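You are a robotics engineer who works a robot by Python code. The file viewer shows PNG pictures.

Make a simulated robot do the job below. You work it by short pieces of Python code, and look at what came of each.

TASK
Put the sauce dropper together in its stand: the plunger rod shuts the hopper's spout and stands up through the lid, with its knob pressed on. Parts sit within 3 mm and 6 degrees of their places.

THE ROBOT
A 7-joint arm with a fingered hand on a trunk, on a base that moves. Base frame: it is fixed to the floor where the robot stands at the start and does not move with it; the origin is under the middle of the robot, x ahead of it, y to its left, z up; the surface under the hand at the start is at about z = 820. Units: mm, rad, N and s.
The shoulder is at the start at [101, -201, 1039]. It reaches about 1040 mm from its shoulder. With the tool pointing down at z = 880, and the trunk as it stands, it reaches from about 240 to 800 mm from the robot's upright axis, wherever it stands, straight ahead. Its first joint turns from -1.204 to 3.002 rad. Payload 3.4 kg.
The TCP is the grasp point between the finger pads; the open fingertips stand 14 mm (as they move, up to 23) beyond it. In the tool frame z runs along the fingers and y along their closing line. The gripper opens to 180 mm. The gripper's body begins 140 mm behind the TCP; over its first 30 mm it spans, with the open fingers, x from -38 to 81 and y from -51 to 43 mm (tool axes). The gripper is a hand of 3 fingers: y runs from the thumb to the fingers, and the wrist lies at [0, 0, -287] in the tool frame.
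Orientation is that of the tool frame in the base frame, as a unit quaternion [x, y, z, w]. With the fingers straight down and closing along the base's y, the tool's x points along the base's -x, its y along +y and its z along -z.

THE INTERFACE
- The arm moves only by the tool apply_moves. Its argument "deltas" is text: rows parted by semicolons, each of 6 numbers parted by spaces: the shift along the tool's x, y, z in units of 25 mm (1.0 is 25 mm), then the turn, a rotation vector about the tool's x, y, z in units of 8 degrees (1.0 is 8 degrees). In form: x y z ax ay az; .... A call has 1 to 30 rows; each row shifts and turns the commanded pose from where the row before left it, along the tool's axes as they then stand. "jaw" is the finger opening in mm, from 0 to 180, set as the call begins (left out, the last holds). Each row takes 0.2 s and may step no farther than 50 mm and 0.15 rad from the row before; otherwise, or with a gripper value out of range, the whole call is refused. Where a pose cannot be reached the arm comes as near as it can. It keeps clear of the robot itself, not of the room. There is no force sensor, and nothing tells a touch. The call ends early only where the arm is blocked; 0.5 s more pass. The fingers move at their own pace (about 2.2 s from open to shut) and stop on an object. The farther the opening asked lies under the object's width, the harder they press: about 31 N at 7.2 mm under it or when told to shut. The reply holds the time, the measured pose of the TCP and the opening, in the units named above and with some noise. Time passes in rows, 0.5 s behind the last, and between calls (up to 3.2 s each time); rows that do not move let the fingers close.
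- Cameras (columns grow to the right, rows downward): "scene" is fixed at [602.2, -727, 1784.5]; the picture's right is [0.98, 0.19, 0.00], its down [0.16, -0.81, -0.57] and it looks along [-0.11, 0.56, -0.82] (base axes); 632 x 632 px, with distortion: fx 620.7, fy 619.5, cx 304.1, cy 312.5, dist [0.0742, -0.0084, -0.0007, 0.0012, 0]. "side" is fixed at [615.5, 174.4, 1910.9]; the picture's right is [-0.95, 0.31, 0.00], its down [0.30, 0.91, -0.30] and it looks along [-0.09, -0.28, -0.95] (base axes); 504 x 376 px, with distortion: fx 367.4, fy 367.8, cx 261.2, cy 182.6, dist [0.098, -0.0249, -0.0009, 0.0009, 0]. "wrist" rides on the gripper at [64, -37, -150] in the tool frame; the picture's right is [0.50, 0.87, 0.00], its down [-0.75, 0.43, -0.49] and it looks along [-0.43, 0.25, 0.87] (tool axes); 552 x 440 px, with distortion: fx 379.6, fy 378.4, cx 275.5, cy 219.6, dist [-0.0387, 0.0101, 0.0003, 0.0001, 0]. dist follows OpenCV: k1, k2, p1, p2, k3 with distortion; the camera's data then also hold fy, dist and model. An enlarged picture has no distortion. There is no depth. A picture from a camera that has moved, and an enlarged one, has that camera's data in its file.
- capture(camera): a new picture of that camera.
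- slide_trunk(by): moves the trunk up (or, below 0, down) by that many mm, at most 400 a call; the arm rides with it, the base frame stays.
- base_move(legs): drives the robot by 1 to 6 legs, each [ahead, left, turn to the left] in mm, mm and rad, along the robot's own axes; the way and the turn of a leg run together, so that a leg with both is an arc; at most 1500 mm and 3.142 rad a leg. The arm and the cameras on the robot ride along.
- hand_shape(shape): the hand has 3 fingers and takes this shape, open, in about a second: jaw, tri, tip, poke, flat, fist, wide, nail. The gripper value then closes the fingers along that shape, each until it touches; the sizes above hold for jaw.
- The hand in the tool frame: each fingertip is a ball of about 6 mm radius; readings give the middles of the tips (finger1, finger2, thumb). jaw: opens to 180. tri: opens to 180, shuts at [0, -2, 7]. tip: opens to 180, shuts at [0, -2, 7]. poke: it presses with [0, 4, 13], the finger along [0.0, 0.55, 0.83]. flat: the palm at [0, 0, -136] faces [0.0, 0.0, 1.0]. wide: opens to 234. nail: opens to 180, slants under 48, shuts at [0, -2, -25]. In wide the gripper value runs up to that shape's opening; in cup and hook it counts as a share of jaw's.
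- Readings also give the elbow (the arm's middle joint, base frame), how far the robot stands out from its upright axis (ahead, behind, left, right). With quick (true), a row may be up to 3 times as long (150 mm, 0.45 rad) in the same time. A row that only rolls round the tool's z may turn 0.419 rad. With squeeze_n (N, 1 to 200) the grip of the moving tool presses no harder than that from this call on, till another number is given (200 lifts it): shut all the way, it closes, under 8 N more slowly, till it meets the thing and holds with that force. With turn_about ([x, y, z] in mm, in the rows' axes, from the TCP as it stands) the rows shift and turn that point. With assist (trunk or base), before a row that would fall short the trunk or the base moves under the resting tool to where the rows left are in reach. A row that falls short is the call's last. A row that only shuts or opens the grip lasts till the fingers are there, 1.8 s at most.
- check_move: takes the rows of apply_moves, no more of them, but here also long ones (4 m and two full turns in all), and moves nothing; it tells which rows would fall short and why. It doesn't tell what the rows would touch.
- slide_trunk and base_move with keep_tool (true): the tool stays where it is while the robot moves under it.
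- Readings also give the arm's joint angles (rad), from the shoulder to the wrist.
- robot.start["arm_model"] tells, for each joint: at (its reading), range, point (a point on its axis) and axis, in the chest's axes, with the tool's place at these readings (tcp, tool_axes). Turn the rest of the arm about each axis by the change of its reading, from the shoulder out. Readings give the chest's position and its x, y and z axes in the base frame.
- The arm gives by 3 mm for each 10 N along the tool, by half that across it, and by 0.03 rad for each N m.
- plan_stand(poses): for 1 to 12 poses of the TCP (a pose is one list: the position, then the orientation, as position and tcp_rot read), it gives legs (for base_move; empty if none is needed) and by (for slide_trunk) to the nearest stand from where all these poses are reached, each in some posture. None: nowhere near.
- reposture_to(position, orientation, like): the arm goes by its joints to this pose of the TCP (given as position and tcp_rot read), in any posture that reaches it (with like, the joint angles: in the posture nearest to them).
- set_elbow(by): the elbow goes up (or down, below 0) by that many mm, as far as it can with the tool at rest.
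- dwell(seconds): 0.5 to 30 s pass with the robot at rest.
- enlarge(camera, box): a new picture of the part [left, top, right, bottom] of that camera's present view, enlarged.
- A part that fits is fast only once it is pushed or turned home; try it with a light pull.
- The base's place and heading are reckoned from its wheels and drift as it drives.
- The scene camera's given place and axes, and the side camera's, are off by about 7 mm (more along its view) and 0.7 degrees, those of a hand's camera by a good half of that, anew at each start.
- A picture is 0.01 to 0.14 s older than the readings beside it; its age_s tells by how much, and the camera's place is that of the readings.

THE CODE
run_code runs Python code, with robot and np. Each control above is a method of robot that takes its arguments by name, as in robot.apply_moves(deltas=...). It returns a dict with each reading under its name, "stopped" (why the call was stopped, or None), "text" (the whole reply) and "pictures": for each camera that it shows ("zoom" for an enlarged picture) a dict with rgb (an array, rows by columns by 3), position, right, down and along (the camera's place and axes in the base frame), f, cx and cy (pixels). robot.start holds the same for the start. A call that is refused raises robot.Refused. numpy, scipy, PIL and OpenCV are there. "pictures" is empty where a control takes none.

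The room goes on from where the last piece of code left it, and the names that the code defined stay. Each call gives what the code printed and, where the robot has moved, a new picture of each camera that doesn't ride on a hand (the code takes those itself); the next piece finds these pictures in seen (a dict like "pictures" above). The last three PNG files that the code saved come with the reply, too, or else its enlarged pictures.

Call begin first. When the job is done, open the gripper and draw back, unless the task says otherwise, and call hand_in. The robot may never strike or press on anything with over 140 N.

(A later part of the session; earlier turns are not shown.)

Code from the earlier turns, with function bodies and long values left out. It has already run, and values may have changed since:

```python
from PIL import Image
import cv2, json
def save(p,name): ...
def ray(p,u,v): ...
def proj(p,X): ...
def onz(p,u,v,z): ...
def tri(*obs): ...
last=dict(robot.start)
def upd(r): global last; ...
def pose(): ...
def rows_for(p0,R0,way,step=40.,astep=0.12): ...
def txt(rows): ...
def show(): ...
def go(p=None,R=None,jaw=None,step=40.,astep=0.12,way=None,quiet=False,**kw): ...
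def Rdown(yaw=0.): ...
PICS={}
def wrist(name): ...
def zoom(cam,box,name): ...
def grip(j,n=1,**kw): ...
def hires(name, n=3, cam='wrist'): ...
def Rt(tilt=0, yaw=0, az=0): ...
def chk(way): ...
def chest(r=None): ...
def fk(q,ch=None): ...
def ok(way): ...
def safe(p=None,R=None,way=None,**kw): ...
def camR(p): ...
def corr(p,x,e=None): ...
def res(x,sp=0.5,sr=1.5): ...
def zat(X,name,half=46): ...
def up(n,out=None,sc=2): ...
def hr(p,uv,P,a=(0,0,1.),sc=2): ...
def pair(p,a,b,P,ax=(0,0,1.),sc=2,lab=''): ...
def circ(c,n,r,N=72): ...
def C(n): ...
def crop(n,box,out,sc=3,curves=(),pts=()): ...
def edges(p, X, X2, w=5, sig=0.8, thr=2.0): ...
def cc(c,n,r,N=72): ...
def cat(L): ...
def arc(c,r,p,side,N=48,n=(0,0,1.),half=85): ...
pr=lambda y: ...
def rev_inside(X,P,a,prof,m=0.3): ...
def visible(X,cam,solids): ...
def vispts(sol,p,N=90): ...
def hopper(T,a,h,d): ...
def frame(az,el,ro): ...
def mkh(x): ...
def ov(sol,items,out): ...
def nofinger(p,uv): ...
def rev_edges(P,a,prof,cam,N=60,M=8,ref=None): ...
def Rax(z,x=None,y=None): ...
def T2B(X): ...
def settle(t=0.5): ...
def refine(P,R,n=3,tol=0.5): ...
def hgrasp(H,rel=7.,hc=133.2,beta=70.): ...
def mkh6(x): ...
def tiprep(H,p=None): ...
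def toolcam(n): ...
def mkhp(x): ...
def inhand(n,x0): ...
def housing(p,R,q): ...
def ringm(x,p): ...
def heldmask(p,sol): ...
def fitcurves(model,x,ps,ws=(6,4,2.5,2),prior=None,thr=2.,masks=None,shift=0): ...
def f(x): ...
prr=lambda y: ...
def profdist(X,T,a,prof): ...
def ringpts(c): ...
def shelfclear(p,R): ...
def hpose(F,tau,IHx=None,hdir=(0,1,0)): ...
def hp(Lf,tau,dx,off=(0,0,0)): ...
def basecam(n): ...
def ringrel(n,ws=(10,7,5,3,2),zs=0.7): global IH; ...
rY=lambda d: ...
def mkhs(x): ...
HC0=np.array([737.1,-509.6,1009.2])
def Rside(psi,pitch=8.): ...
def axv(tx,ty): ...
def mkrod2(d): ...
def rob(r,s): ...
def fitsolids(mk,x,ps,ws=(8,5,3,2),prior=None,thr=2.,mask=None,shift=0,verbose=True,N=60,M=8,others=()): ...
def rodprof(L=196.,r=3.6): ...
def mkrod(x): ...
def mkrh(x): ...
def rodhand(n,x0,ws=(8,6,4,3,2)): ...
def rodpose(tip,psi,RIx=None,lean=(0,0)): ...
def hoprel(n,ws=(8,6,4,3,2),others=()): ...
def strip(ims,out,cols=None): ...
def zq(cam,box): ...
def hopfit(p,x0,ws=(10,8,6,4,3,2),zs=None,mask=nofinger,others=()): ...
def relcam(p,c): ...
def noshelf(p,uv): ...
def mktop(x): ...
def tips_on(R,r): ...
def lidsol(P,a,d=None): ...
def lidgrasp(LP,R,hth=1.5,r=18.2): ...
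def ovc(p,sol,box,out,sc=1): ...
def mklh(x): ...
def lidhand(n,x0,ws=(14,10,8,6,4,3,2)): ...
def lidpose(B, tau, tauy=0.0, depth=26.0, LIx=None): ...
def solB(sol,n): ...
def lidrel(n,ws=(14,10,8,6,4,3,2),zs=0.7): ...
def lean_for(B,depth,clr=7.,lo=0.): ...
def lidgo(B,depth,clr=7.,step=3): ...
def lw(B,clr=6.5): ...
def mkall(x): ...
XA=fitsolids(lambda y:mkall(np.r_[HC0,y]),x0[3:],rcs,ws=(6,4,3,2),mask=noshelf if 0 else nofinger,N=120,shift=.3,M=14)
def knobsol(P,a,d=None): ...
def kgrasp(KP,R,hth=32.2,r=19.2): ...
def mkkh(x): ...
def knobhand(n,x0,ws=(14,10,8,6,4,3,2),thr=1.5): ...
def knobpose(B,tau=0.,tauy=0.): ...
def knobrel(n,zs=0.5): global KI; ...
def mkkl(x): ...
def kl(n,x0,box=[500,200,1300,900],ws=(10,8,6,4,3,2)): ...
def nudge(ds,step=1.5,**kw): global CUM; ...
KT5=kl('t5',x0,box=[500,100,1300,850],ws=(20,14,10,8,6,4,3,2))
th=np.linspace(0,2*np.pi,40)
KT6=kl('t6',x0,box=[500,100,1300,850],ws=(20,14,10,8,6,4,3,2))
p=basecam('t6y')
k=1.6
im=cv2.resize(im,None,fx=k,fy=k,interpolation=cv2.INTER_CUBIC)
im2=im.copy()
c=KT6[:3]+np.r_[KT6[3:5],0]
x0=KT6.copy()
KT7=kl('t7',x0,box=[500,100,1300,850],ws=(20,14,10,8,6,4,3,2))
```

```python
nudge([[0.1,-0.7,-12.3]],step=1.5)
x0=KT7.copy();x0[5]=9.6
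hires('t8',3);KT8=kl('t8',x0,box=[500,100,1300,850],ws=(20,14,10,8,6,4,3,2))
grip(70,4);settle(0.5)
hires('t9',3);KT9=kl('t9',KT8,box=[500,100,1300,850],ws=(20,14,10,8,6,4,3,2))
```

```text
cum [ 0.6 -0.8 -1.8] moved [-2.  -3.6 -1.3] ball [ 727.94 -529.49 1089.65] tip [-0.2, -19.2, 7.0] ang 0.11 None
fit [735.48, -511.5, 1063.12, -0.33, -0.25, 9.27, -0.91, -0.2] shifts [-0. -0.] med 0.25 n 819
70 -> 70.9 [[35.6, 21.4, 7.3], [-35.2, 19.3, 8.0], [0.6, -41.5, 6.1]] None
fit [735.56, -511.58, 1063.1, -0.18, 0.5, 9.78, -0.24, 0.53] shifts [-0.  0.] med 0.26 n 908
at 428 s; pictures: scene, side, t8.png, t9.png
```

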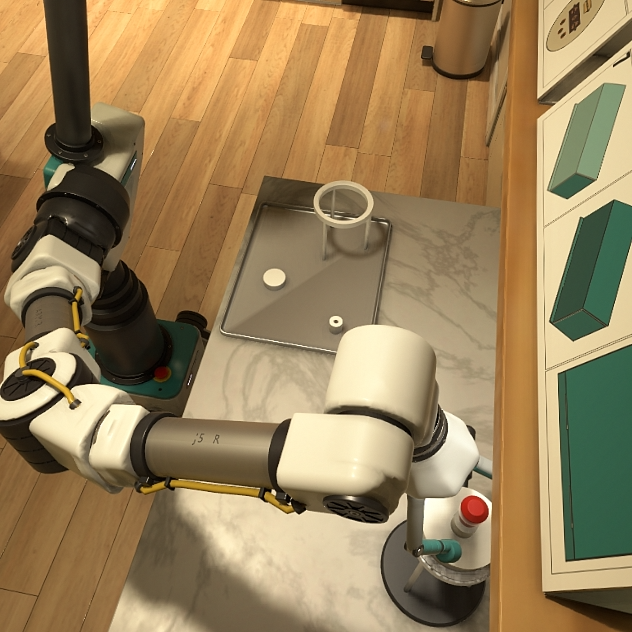

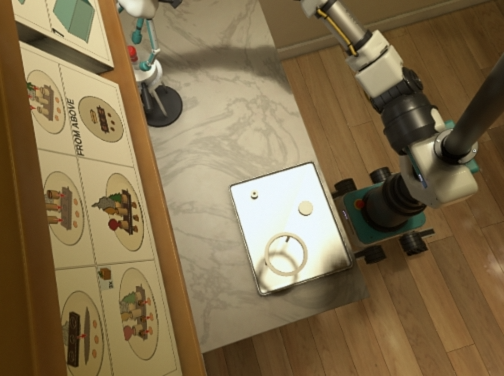

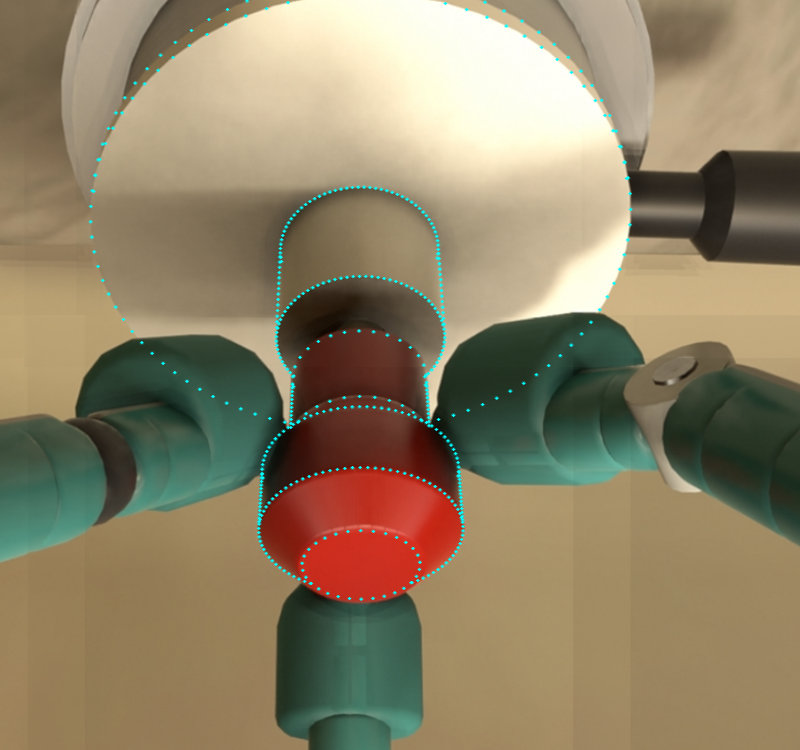

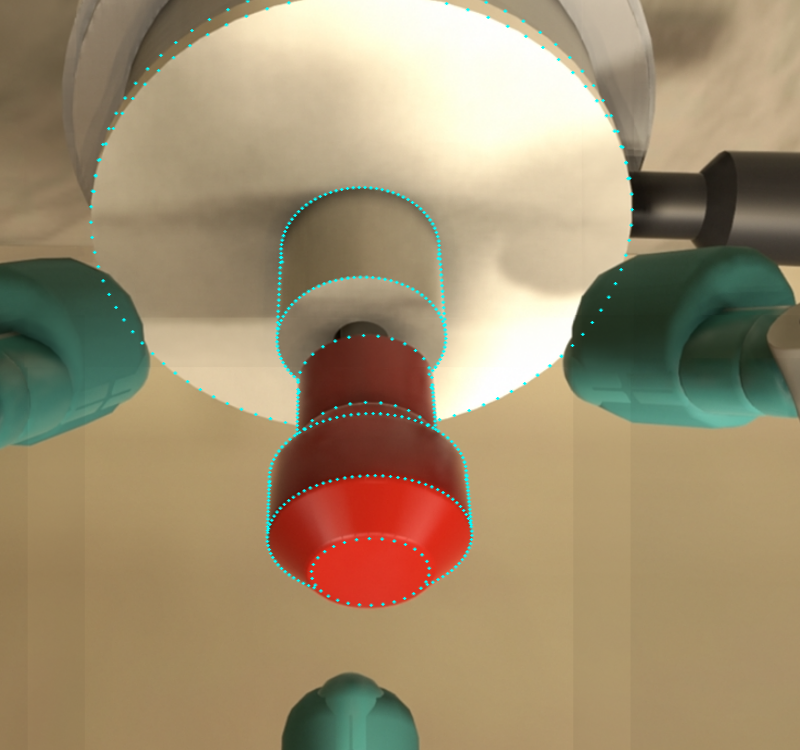

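```python
p,R=pose()
way=[(p+[0,0,10],rY(2)*R),(p+[1,0,30],rY(6)*R),(p+[0,0,55],rY(11)*R),(p+[-70,0,70],rY(14)*R),(np.array([620,-500,1165.]),Rt(40,-30))]
print([round(shelfclear(*w),1) for w in way])
safe(way=way,step=15,astep=0.05)
way=[(np.array([620,-495,1160.]),Rt(42,y)) for y in (15,60,105,150)]+[(np.array([620,-490,1120.]),Rt(45,150))]
safe(way=way,astep=0.12)
safe([620,-490,1060],Rside(0,0),jaw=150)
settle(0.7)
hires('fin1',3)
```

```text
[np.float64(40.0), np.float64(48.8), np.float64(49.1), np.float64(102.5), np.float64(144.4)]
t 431.2 pos [ 622.5 -497.9 1165.9] z [0.639, -0.008, -0.769] y [0.388, 0.867, 0.313] open 71.0 q [-0.185, 1.866, 1.19, 1.442, -1.468, 1.606, 2.229] elbow [177.6, -570.2, 1158.8] stopped None
t 437.7 pos [ 619.2 -489.6 1118.6] z [0.707, 0.0, -0.708] y [-0.354, -0.866, -0.353] open 71.0 q [-0.255, 1.707, 1.241, 1.656, -1.543, 1.492, -0.841] elbow [152.0, -590.0, 1105.6] stopped None
t 439.8 pos [ 620.  -489.7 1060.8] z [1.0, 0.006, 0.0] y [0.006, -1.0, -0.003] open 152.8 q [-0.326, 1.063, 1.084, 2.155, -1.977, 0.571, -1.36] elbow [25.1, -559.9, 898.6] stopped None
at 441 s; pictures: scene, side, fin1.png
```

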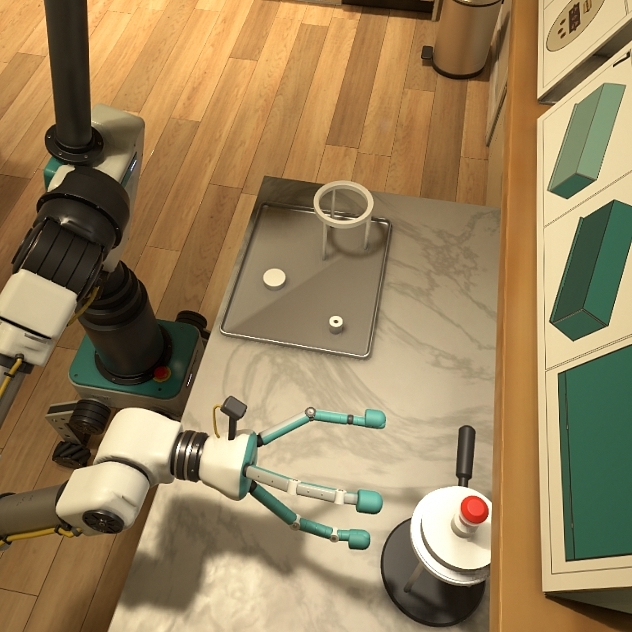

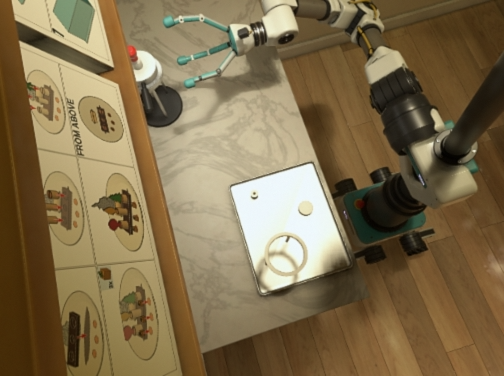

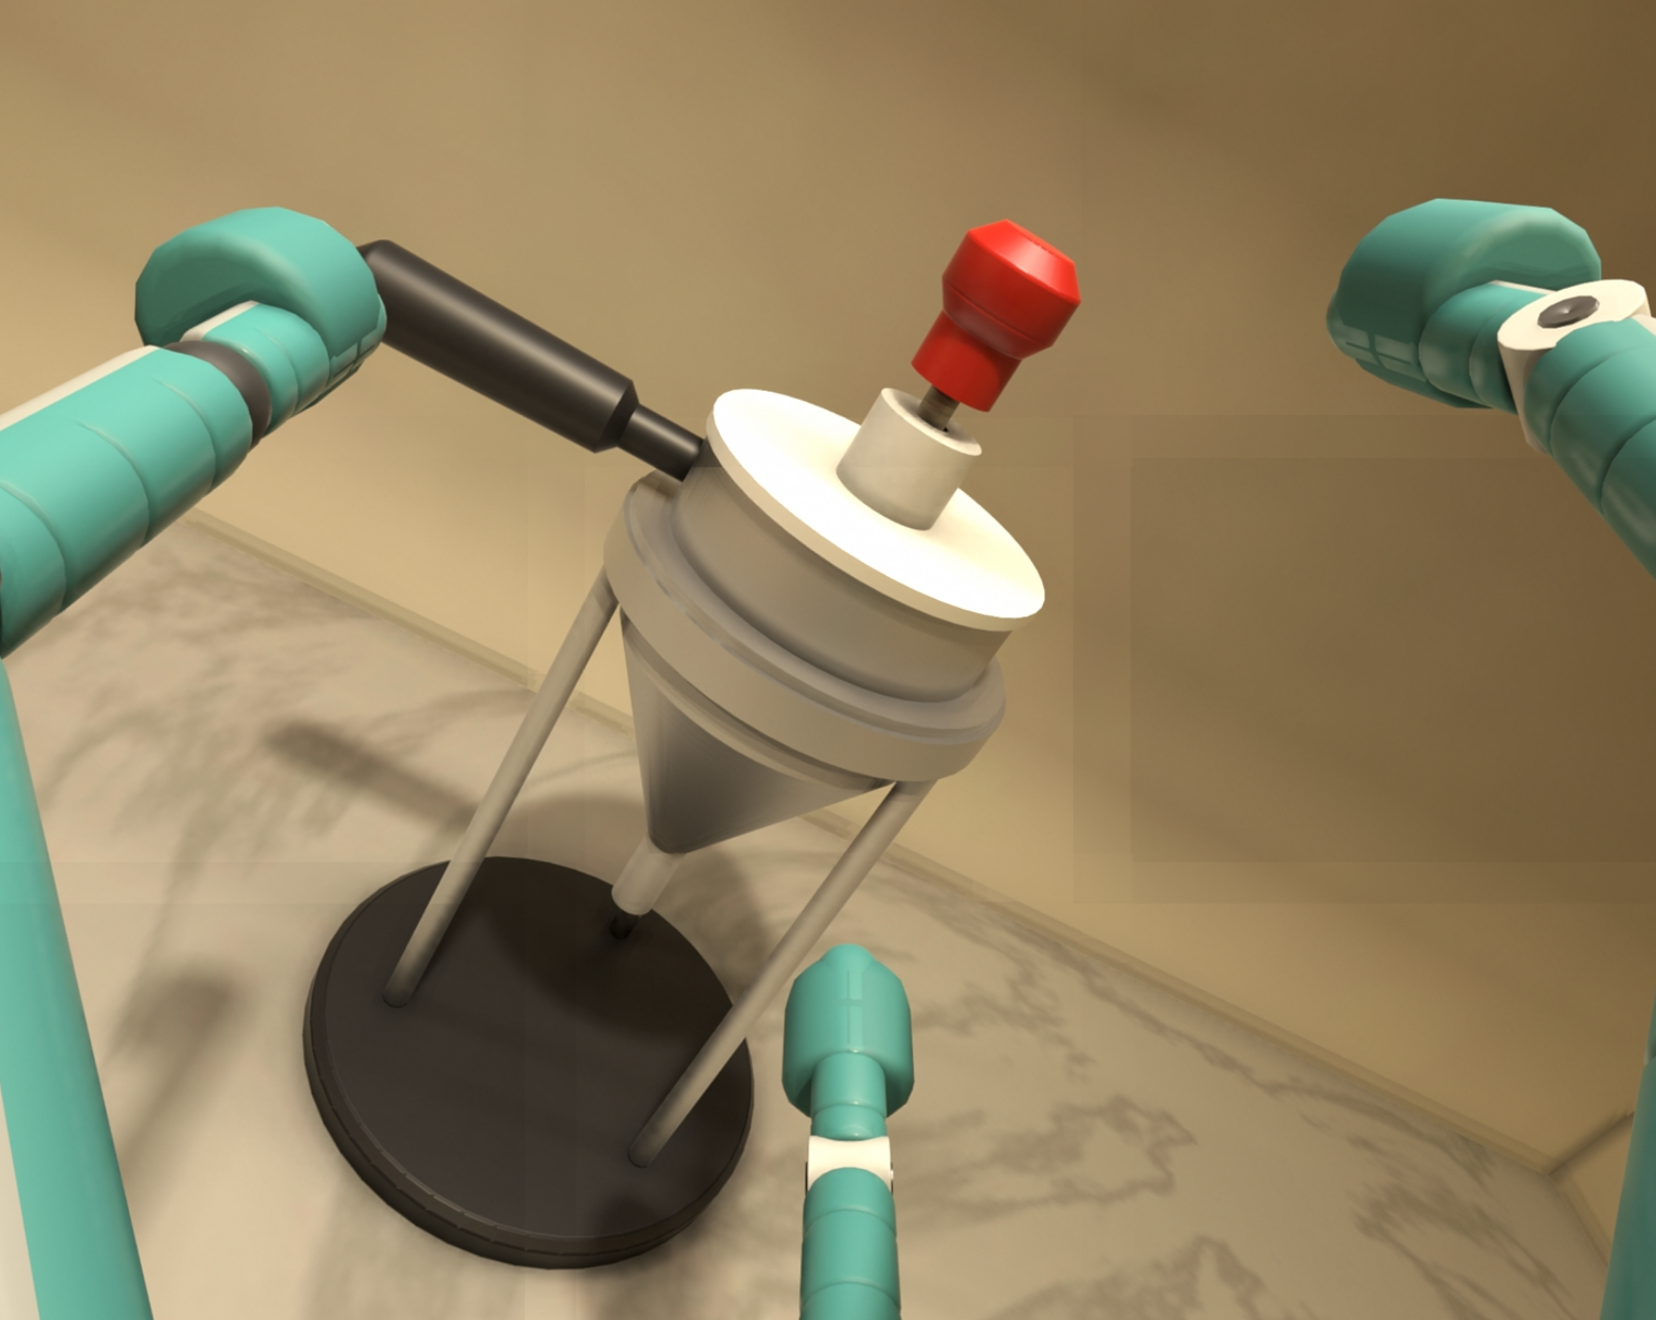

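```python
def mkfin(x):
    s=mkall(np.r_[x[:8],0,0,22.8])
    return s[:4]+knobsol(x[:3]+x[3:6]+x[8:11],axv(x[11],x[12]))
p=basecam('fin1')
x0=np.r_[HC0,XA[:5],0,0,9.7,0,0]
XF=fitsolids(mkfin,x0,[p],ws=(16,12,8,6,4,3,2),mask=nofinger,N=200,prior=lambda y:np.r_[y[8:9]/0.5*2,y[11:12]/1.0*2])
print('flange',XF[:3],'lid offset',XF[3:6],'(before',XA[:3],') lid tilt',XF[6:8],'knob foot-boss',XF[8:11],'knob tilt',XF[11:13])
ovc(p,mkfin(XF),[550,180,1150,960],'fin1')
print([ (n,PICS[n]['tcp'][0]) for n in ('v4','v5','v6')])
zoom('wrist',[195,60,375,240],'fin2')
```

```text
fit [736.84, -510.18, 1008.68, 0.04, -0.15, 54.06, 0.0, 0.04, -0.23, 0.63, 9.73, 0.15, 0.66] shifts [-0.  0.] med 0.26 n 1847
flange [ 736.84 -510.18 1008.68] lid offset [ 0.04 -0.15 54.06] (before [-0.51  0.5  54.1 ] ) lid tilt [0.   0.04] knob foot-boss [-0.23  0.63  9.73] knob tilt [0.15 0.66]
[('v4', array([ 639.4, -490.2, 1050.3])), ('v5', array([ 637.8, -491.9,  985.1])), ('v6', array([ 637.8, -491.9,  985.1]))]
at 441 s; pictures: fin1.png, fin2.png
```

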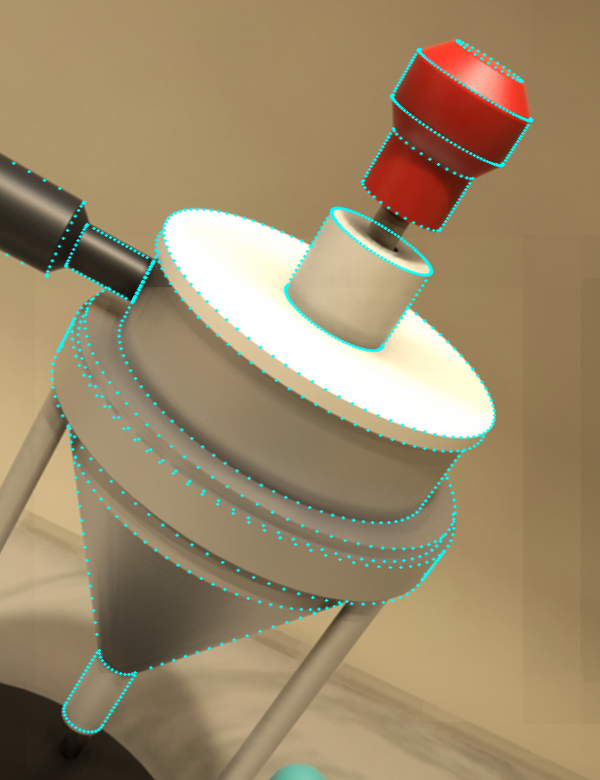

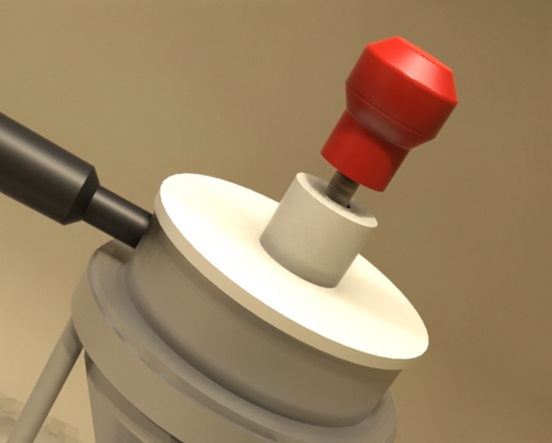

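```python
safe([620,-500,1120],Rt(45,150),jaw=70)
safe(way=[(np.array([630,-520,1150.]),Rt(38,120)),(np.array([640,-540,1150.]),Rt(33,90))])
r=upd(robot.hand_shape(shape='poke'));settle(0.7);print(last['fingertips'])
Rp=Rt(33,90)
LC=np.array([735.5-8,-509.8-33,1063-22.0])
PC=LC+[0,0,6]-Rp.apply([0,0,7.9]);print(PC,shelfclear(PC,Rp),shelfclear(PC+[0,0,90],Rp))
safe(way=[(PC+[0,0,95],Rp),(PC+[0,0,60],Rp)],step=15)
settle(0.5)
hires('q1',3);zoom('scene',[380,440,520,590],'q1s');zoom('side',[110,20,180,90],'q1d')
```

```text
t 442.7 pos [ 619.2 -500.9 1119.8] z [0.707, -0.003, -0.707] y [-0.356, -0.866, -0.353] open 69.1 q [-0.23, 1.702, 1.225, 1.63, -1.541, 1.496, -0.873] elbow [152.9, -590.3, 1102.1] stopped None
t 445.1 pos [ 638.4 -538.5 1149.9] z [0.544, 0.001, -0.839] y [-0.839, 0.003, -0.544] open 69.2 q [-0.276, 1.943, 1.19, 1.215, -1.438, 1.658, -0.016] elbow [206.2, -561.0, 1177.7] stopped None
[[14.9, 8.1, -45.1], [-14.2, 8.0, -46.1], [-0.3, -0.5, 7.0]]
[ 723.2  -542.8  1053.63] 100.42612558471606 53.95397347314656
t 449.7 pos [ 721.6 -544.9 1112.9] z [0.548, -0.007, -0.837] y [-0.837, 0.002, -0.548] open 0.2 q [-0.454, 2.053, 1.175, 1.042, -1.391, 1.487, -0.087] elbow [247.9, -540.3, 1185.1] stopped None
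at 450 s; pictures: scene, side, q1.png, q1s.png, q1d.png
```

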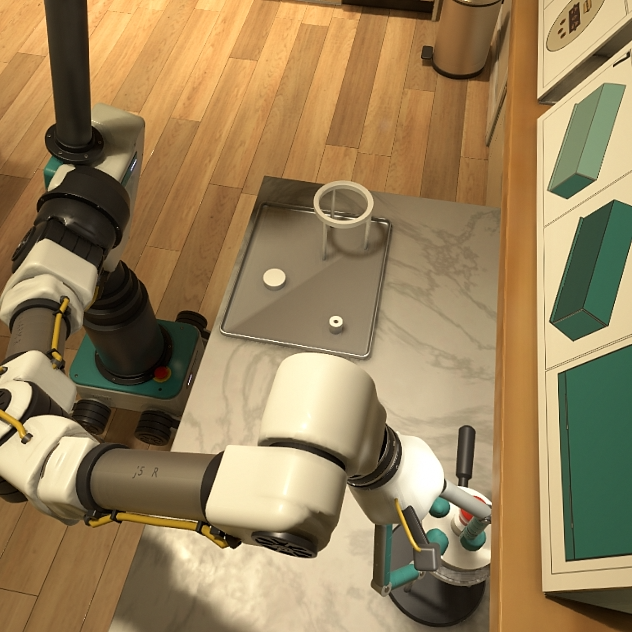

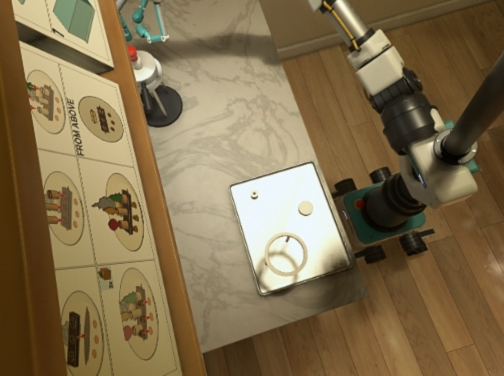

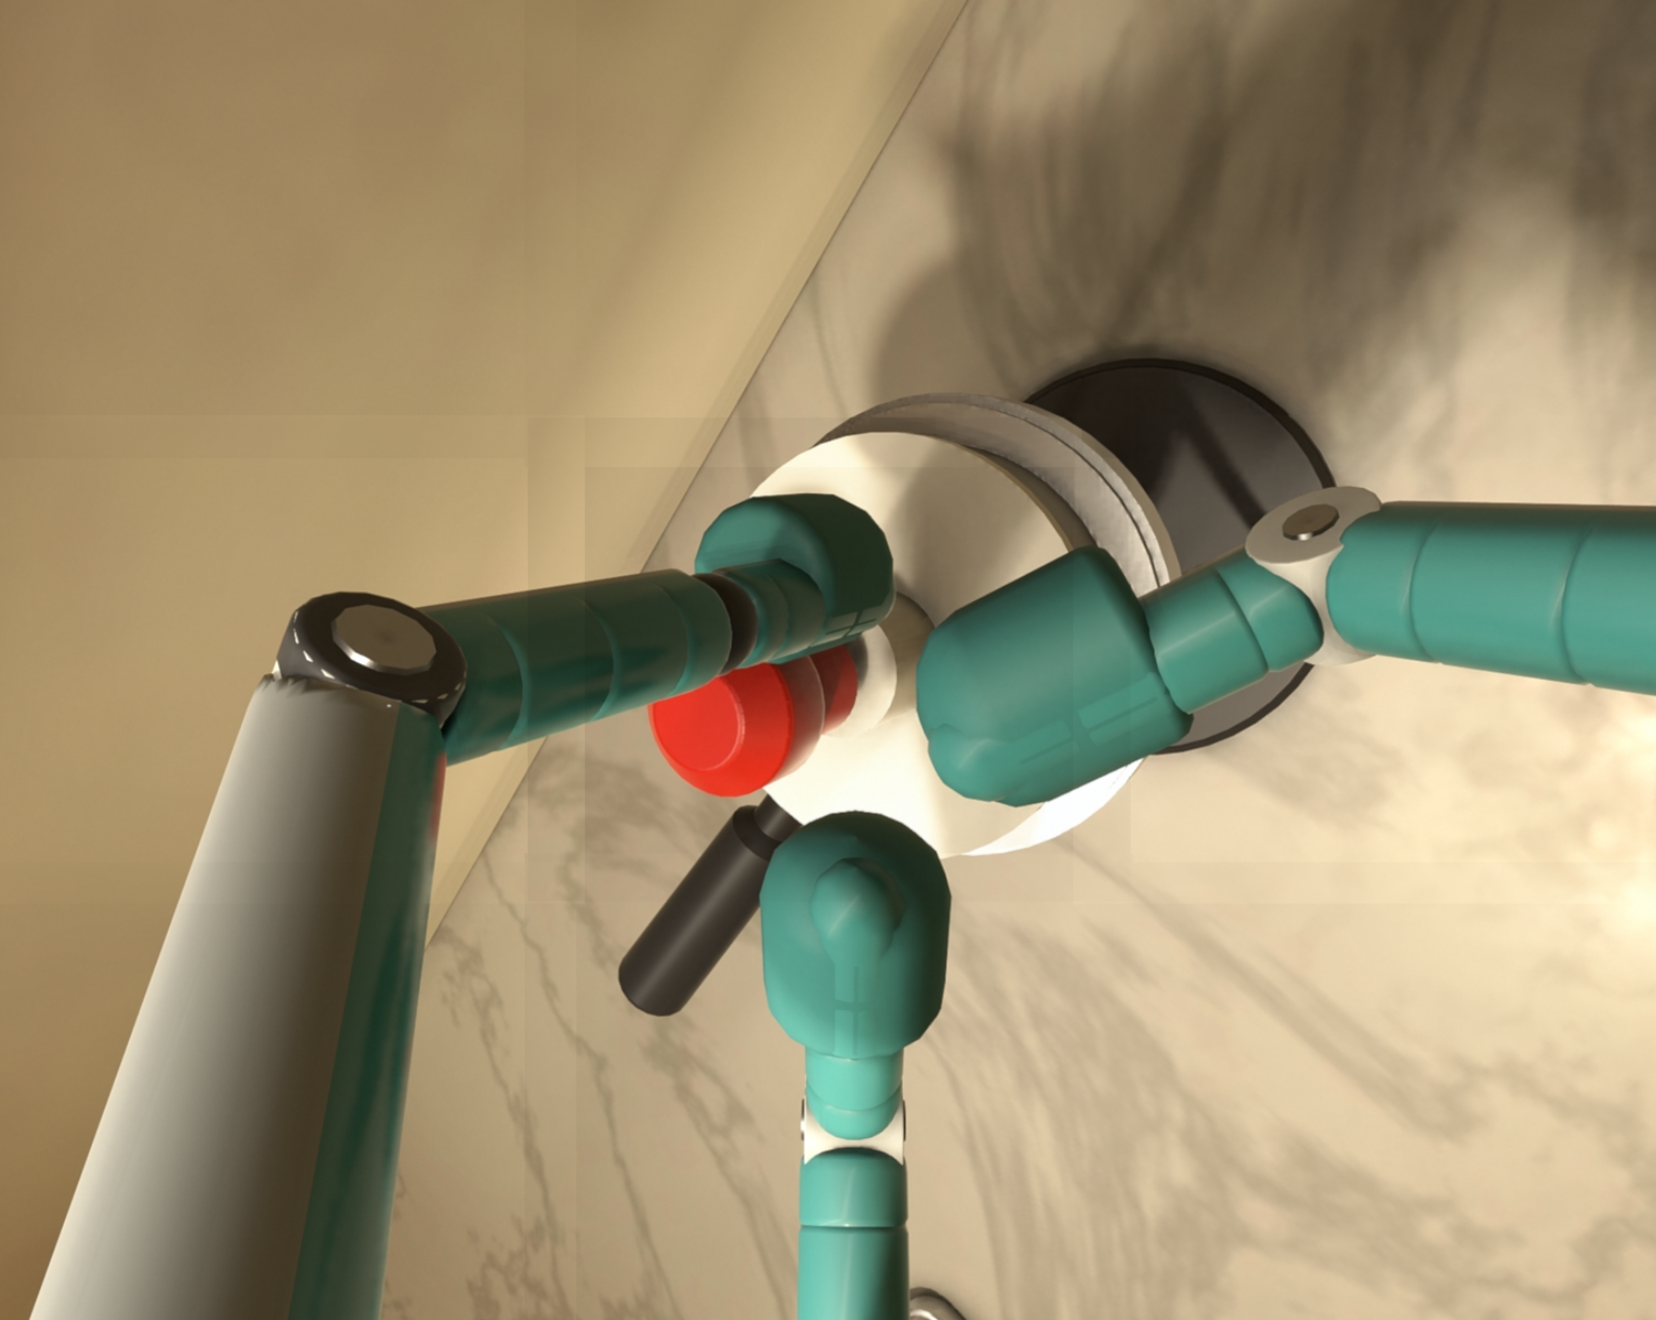

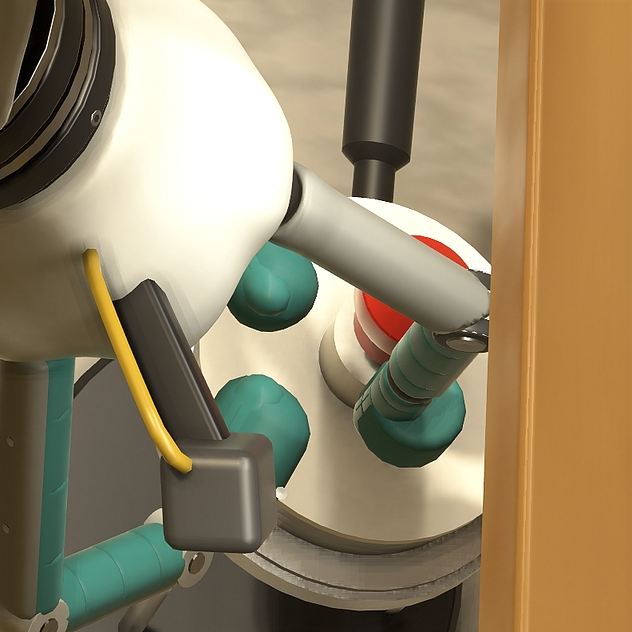

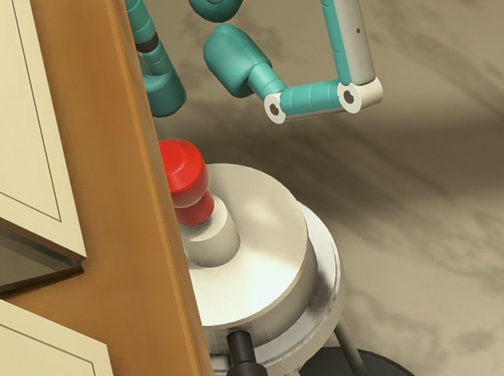

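```python
p,R=pose()
safe(PC+[0,-0.7,8],Rp,step=6)
settle(0.5)
ims=[cv2.resize(zq('scene',[380,450,520,590]),(600,600)),cv2.resize(zq('side',[115,30,175,90]),(600,600))]
Image.fromarray(np.hstack(ims)).save('q2s.png')
hires('q2',3)
P,R=pose();print(P+R.apply(last['fingertips'][2]))
```

```text
t 452.5 pos [ 724.1 -541.4 1063.6] z [0.547, -0.001, -0.837] y [-0.837, -0.006, -0.547] open 0.2 q [-0.485, 1.981, 1.134, 1.159, -1.396, 1.401, -0.052] elbow [238.0, -553.5, 1164.2] stopped None
[ 728.35 -541.1  1057.91]
at 453 s; pictures: scene, side, q2s.png, q2.png
```

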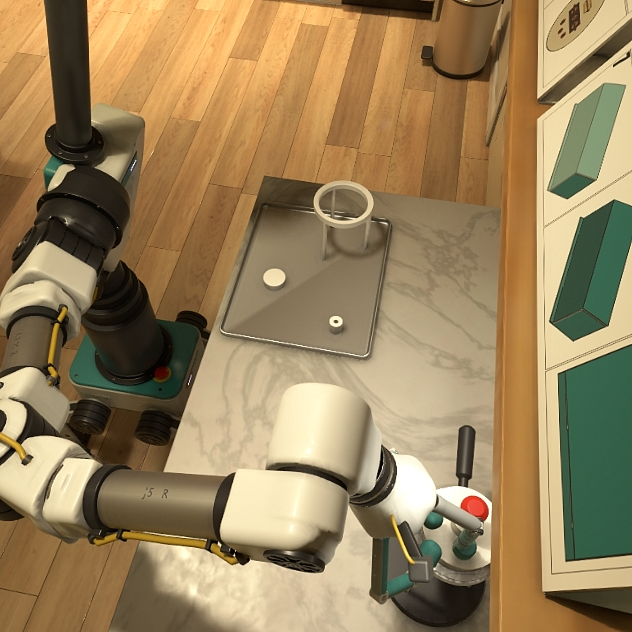

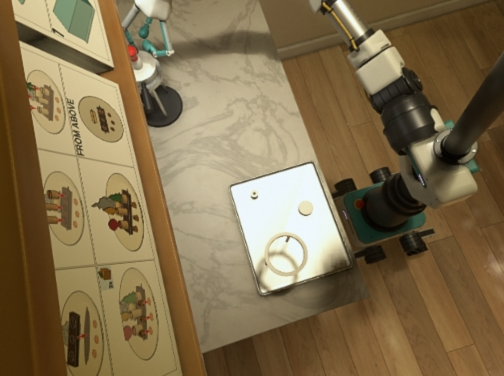

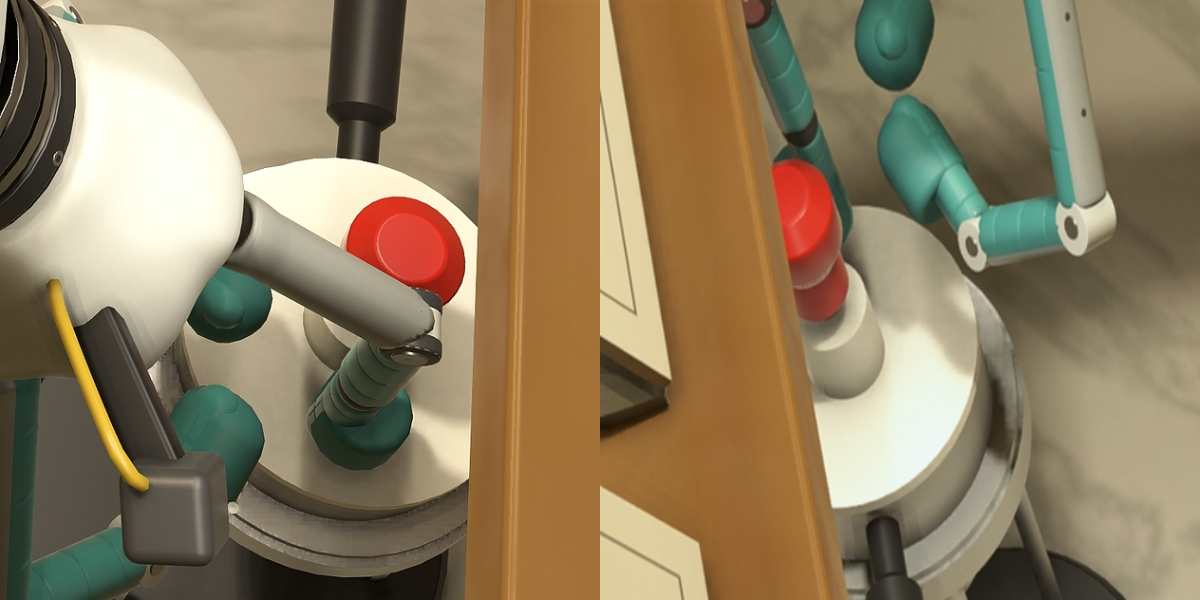

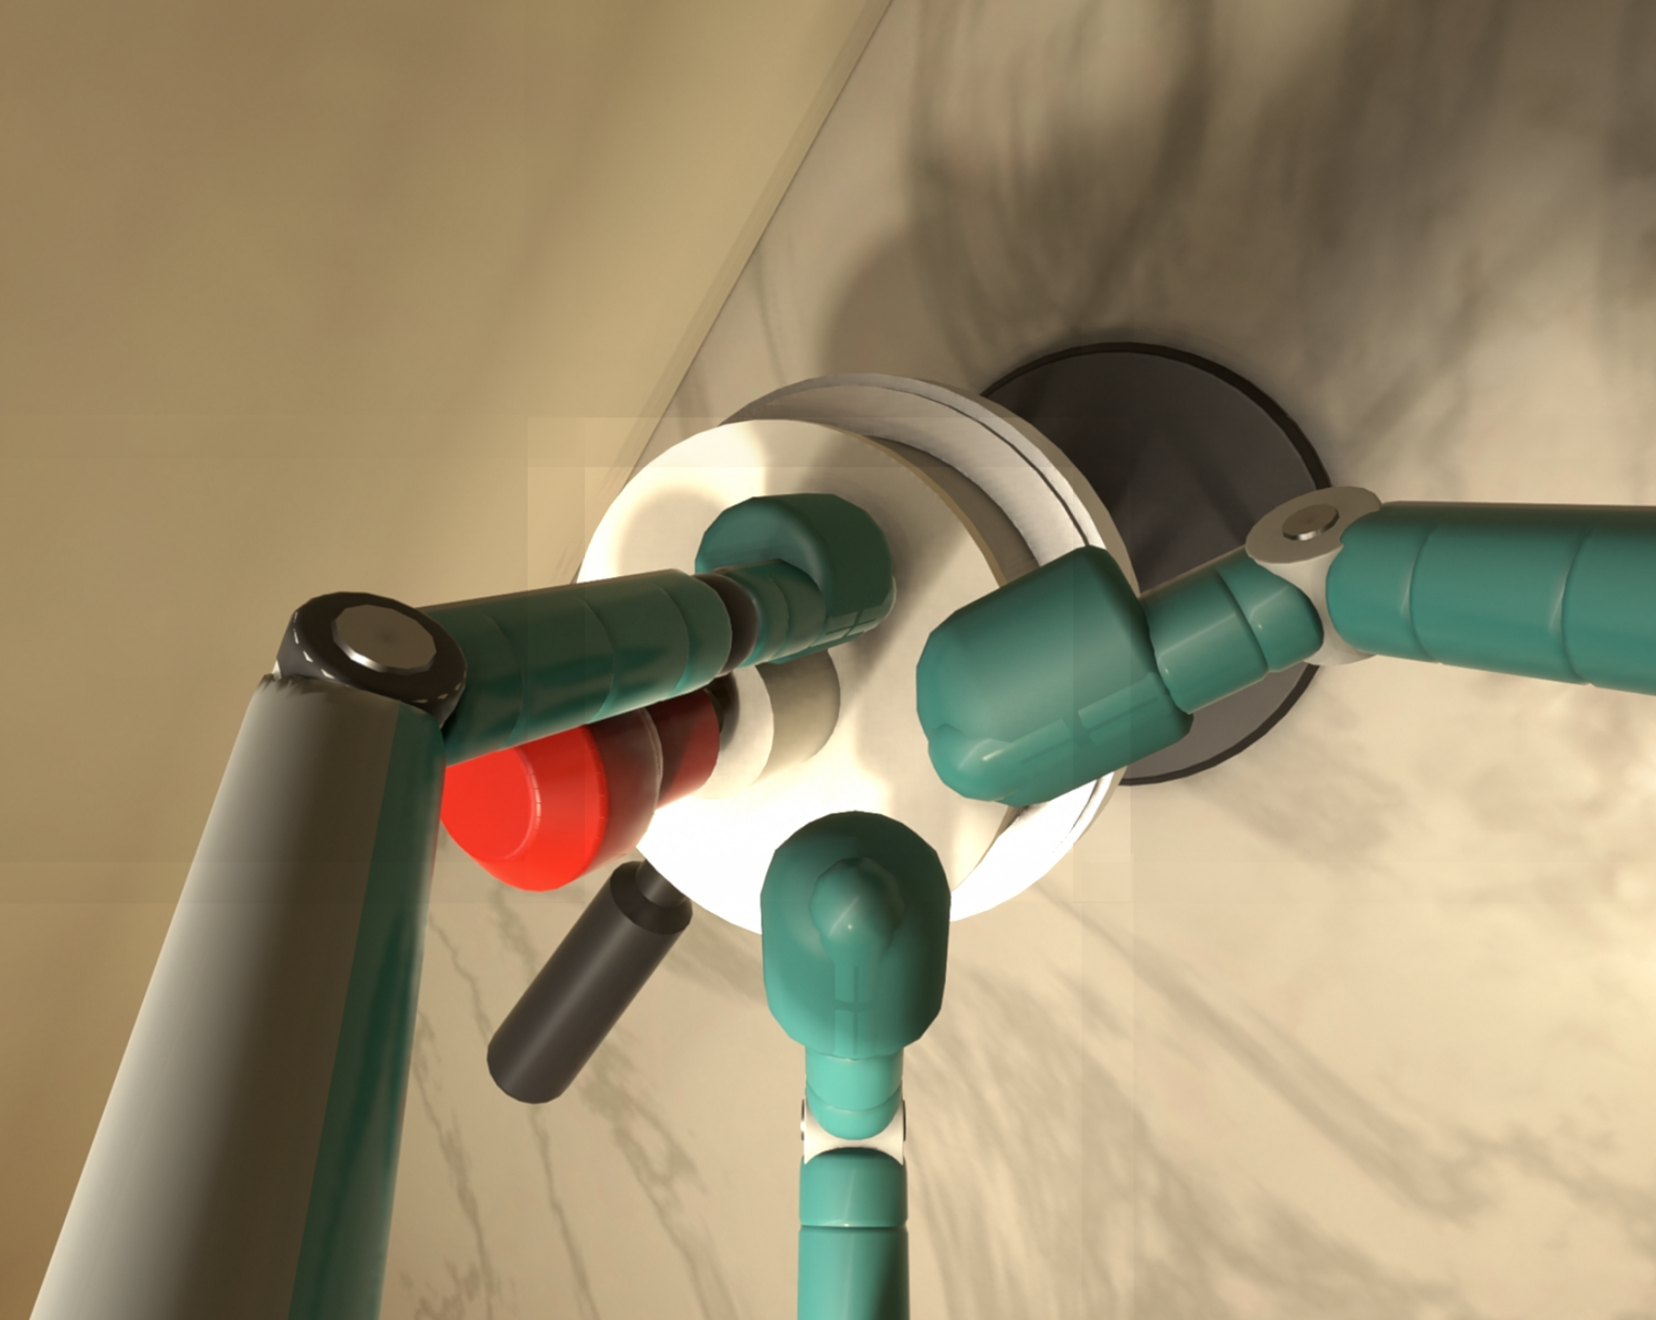

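```python
PS=pose()[0];CUM=np.zeros(3)
ims=[cv2.resize(zq('side',[115,30,175,90]),(600,600))]
nudge([[0,-0.5,-9.5],[0.9,0,-6.5],[0,0,0]],step=1.5)
ims.append(cv2.resize(zq('side',[115,30,175,90]),(600,600)))
wrist('q3')
nudge([[-0.9,0,6.5],[0,0,10]],step=2)
ims.append(cv2.resize(zq('side',[115,30,175,90]),(600,600)))
Image.fromarray(np.hstack(ims)).save('q3s.png')
```

```text
cum [  0.9  -0.5 -16. ] moved [ -0.2  -0.6 -11.7] ball [ 728.31 -542.99 1046.44] tip [1.0, -0.7, 6.9] ang 0.70 None
cum [ 0.  -0.5  0.5] moved [-1.6  0.3 -0.1] ball [ 726.03 -541.41 1057.46] tip [0.3, 0.3, 6.9] ang 0.48 None
at 458 s; pictures: scene, side, q3.png, q3s.png
```

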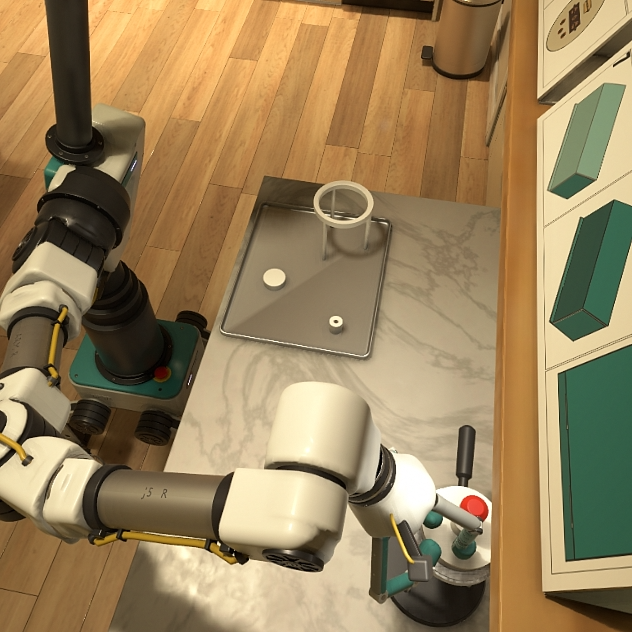

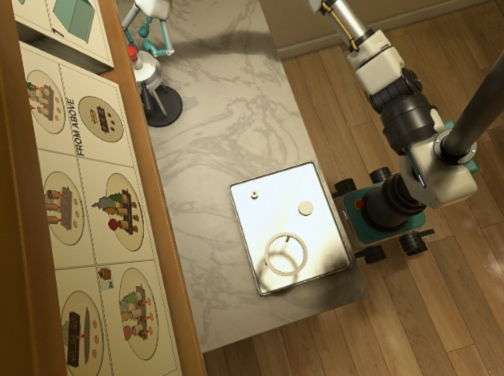

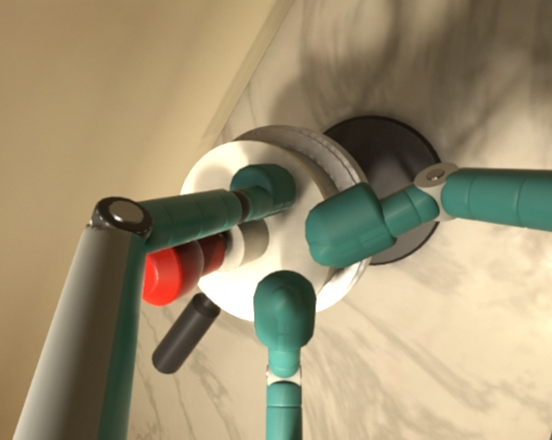

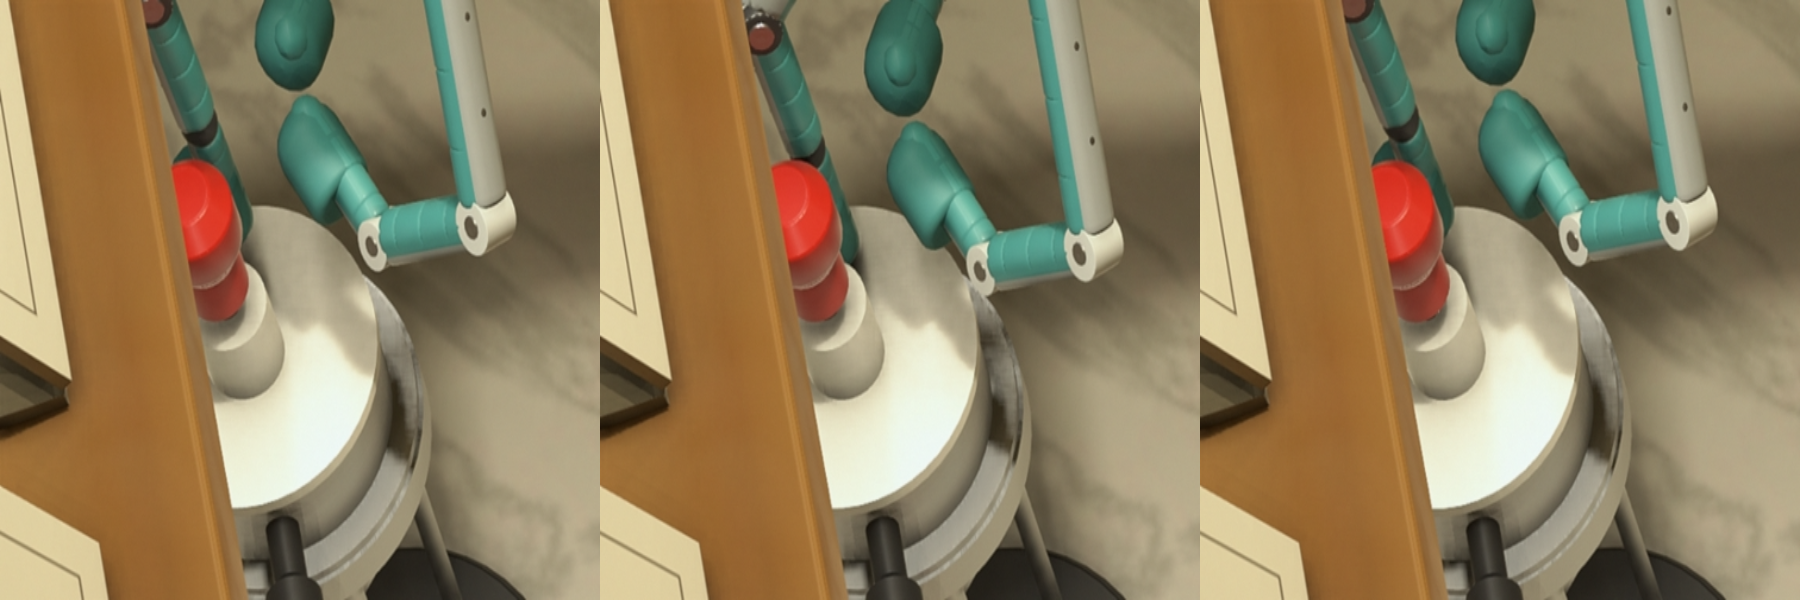

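```python
p,R=pose()
safe(way=[(p+[0,-3,30],Rp),(p+[0,-3,85],Rp),(np.array([630,-535,1150.]),Rp)],step=15)
r=upd(robot.hand_shape(shape='jaw'))
safe(way=[(np.array([620,-515,1150.]),Rt(38,120)),(np.array([610,-495,1130.]),Rt(45,150))],jaw=150)
safe([610,-490,1060],Rside(0,0),jaw=150)
settle(1.5)
hires('fin3',3);p=basecam('fin3')
XF2=fitsolids(mkfin,XF,[p],ws=(16,12,8,6,4,3,2),mask=nofinger,N=200,prior=lambda y:np.r_[y[8:9]/0.5*2,y[11:12]/1.0*2])
print('flange',XF2[:3],'lid offset',XF2[3:6],'lid tilt',XF2[6:8],'knob foot-boss',XF2[8:11],'knob tilt',XF2[11:13])
ovc(p,mkfin(XF2),[500,180,1150,1000],'fin3')
a=np.asarray(robot.start['pictures']['scene']['rgb']);b=np.asarray(robot.capture(camera='scene')['pictures']['scene']['rgb'])
Image.fromarray(np.hstack([a,b])).save('startend.png')
```

```text
t 461.1 pos [ 630.9 -535.6 1150.8] z [0.546, 0.002, -0.838] y [-0.838, 0.007, -0.546] open 0.2 q [-0.269, 1.922, 1.211, 1.248, -1.449, 1.676, 0.003] elbow [197.4, -564.4, 1169.7] stopped None
t 464.5 pos [ 611.  -495.3 1130.1] z [0.706, -0.005, -0.709] y [-0.359, -0.865, -0.351] open 148.7 q [-0.183, 1.709, 1.206, 1.641, -1.534, 1.522, -0.859] elbow [150.7, -587.9, 1108.5] stopped None
t 466.7 pos [ 608.4 -490.8 1060.5] z [1.0, 0.004, -0.001] y [0.004, -1.0, -0.001] open 148.7 q [-0.288, 1.014, 1.073, 2.169, -1.944, 0.606, -1.426] elbow [20.0, -553.3, 880.3] stopped None
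fit [735.84, -511.09, 1008.91, 0.07, -0.14, 54.05, 0.03, 0.03, -0.21, 0.69, 9.7, 0.13, 0.66] shifts [-0.  0.] med 0.25 n 1840
flange [ 735.84 -511.09 1008.91] lid offset [ 0.07 -0.14 54.05] lid tilt [0.03 0.03] knob foot-boss [-0.21  0.69  9.7 ] knob tilt [0.13 0.66]
at 468 s; pictures: scene, side, fin3.png, startend.png
```

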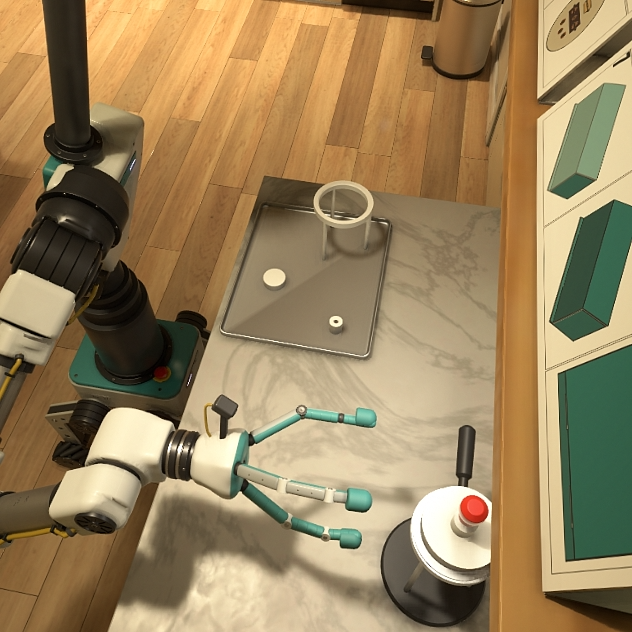

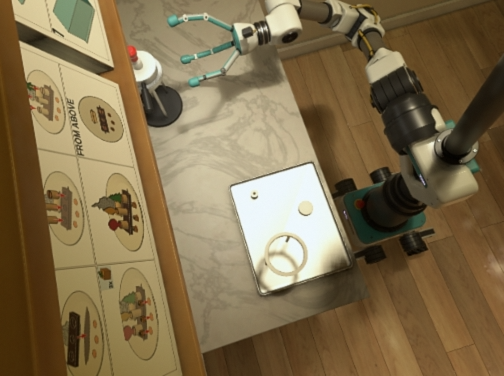

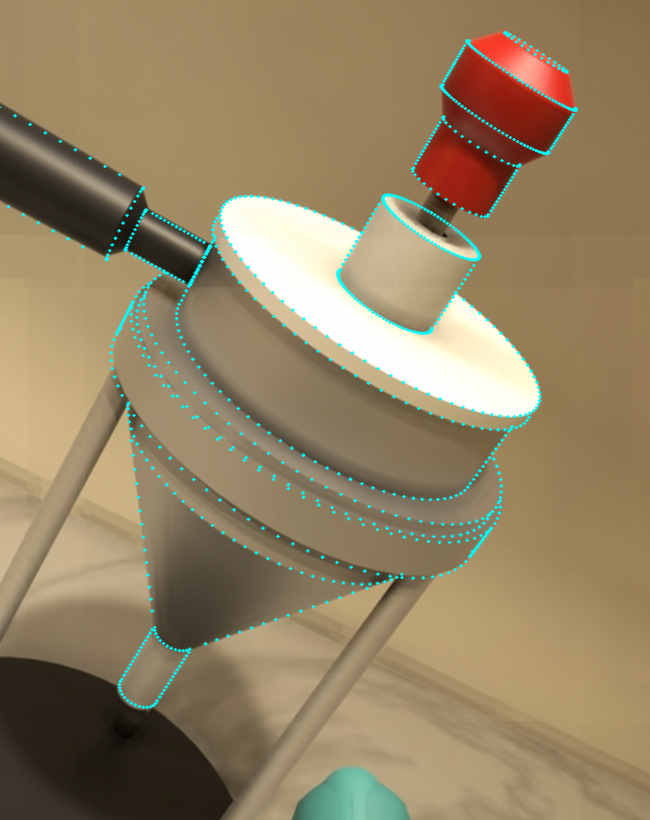

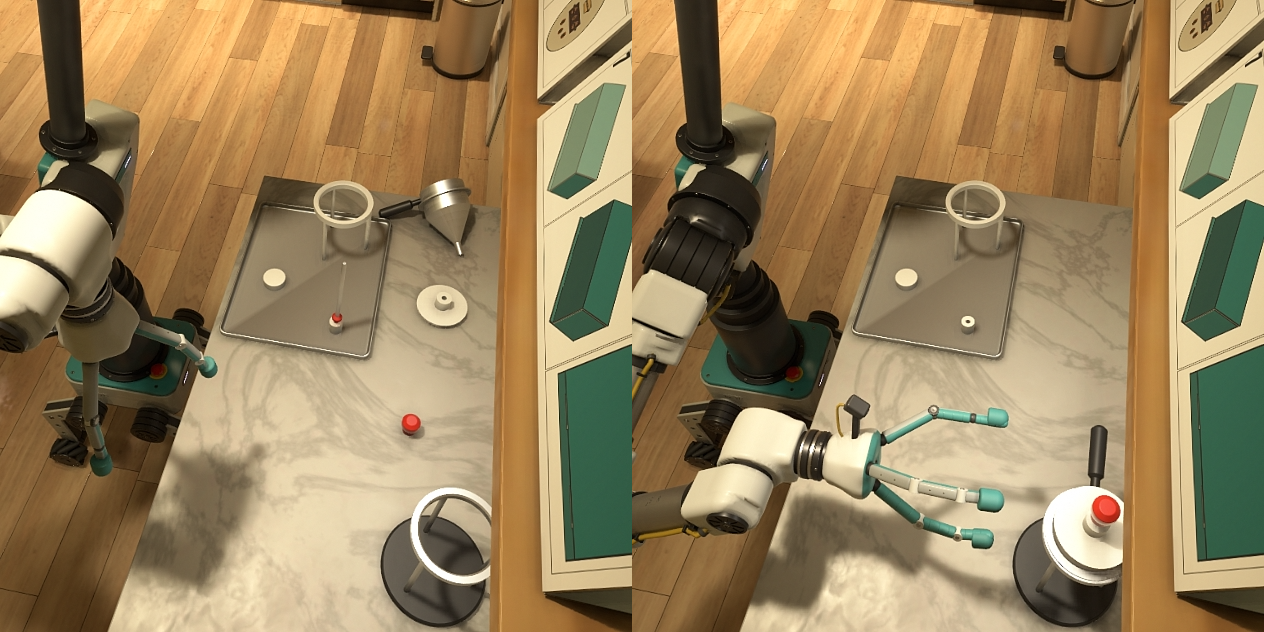

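```python
safe(way=[(np.array([590,-480,1130.]),Rt(50,150)),(np.array([530,-440,1150.]),Rt(35,150))],jaw=150)
settle(1.0);show()
zoom('scene',[360,410,520,632],'end')
```

```text
t 470.8 pos [ 529.4 -439.5 1149.9] z [0.577, 0.002, -0.817] y [-0.407, -0.867, -0.289] open 148.7 q [-0.168, 1.777, 1.332, 1.71, -1.431, 1.813, -0.705] elbow [156.7, -581.2, 1135.9] stopped None
t 471.8 pos [ 530.  -439.  1150.4] z [0.574, 0.003, -0.819] y [-0.408, -0.866, -0.288] open 148.7 q [-0.168, 1.778, 1.332, 1.707, -1.431, 1.813, -0.707] elbow [159.0, -579.5, 1136.4] stopped None
at 472 s; pictures: scene, side, end.png
```

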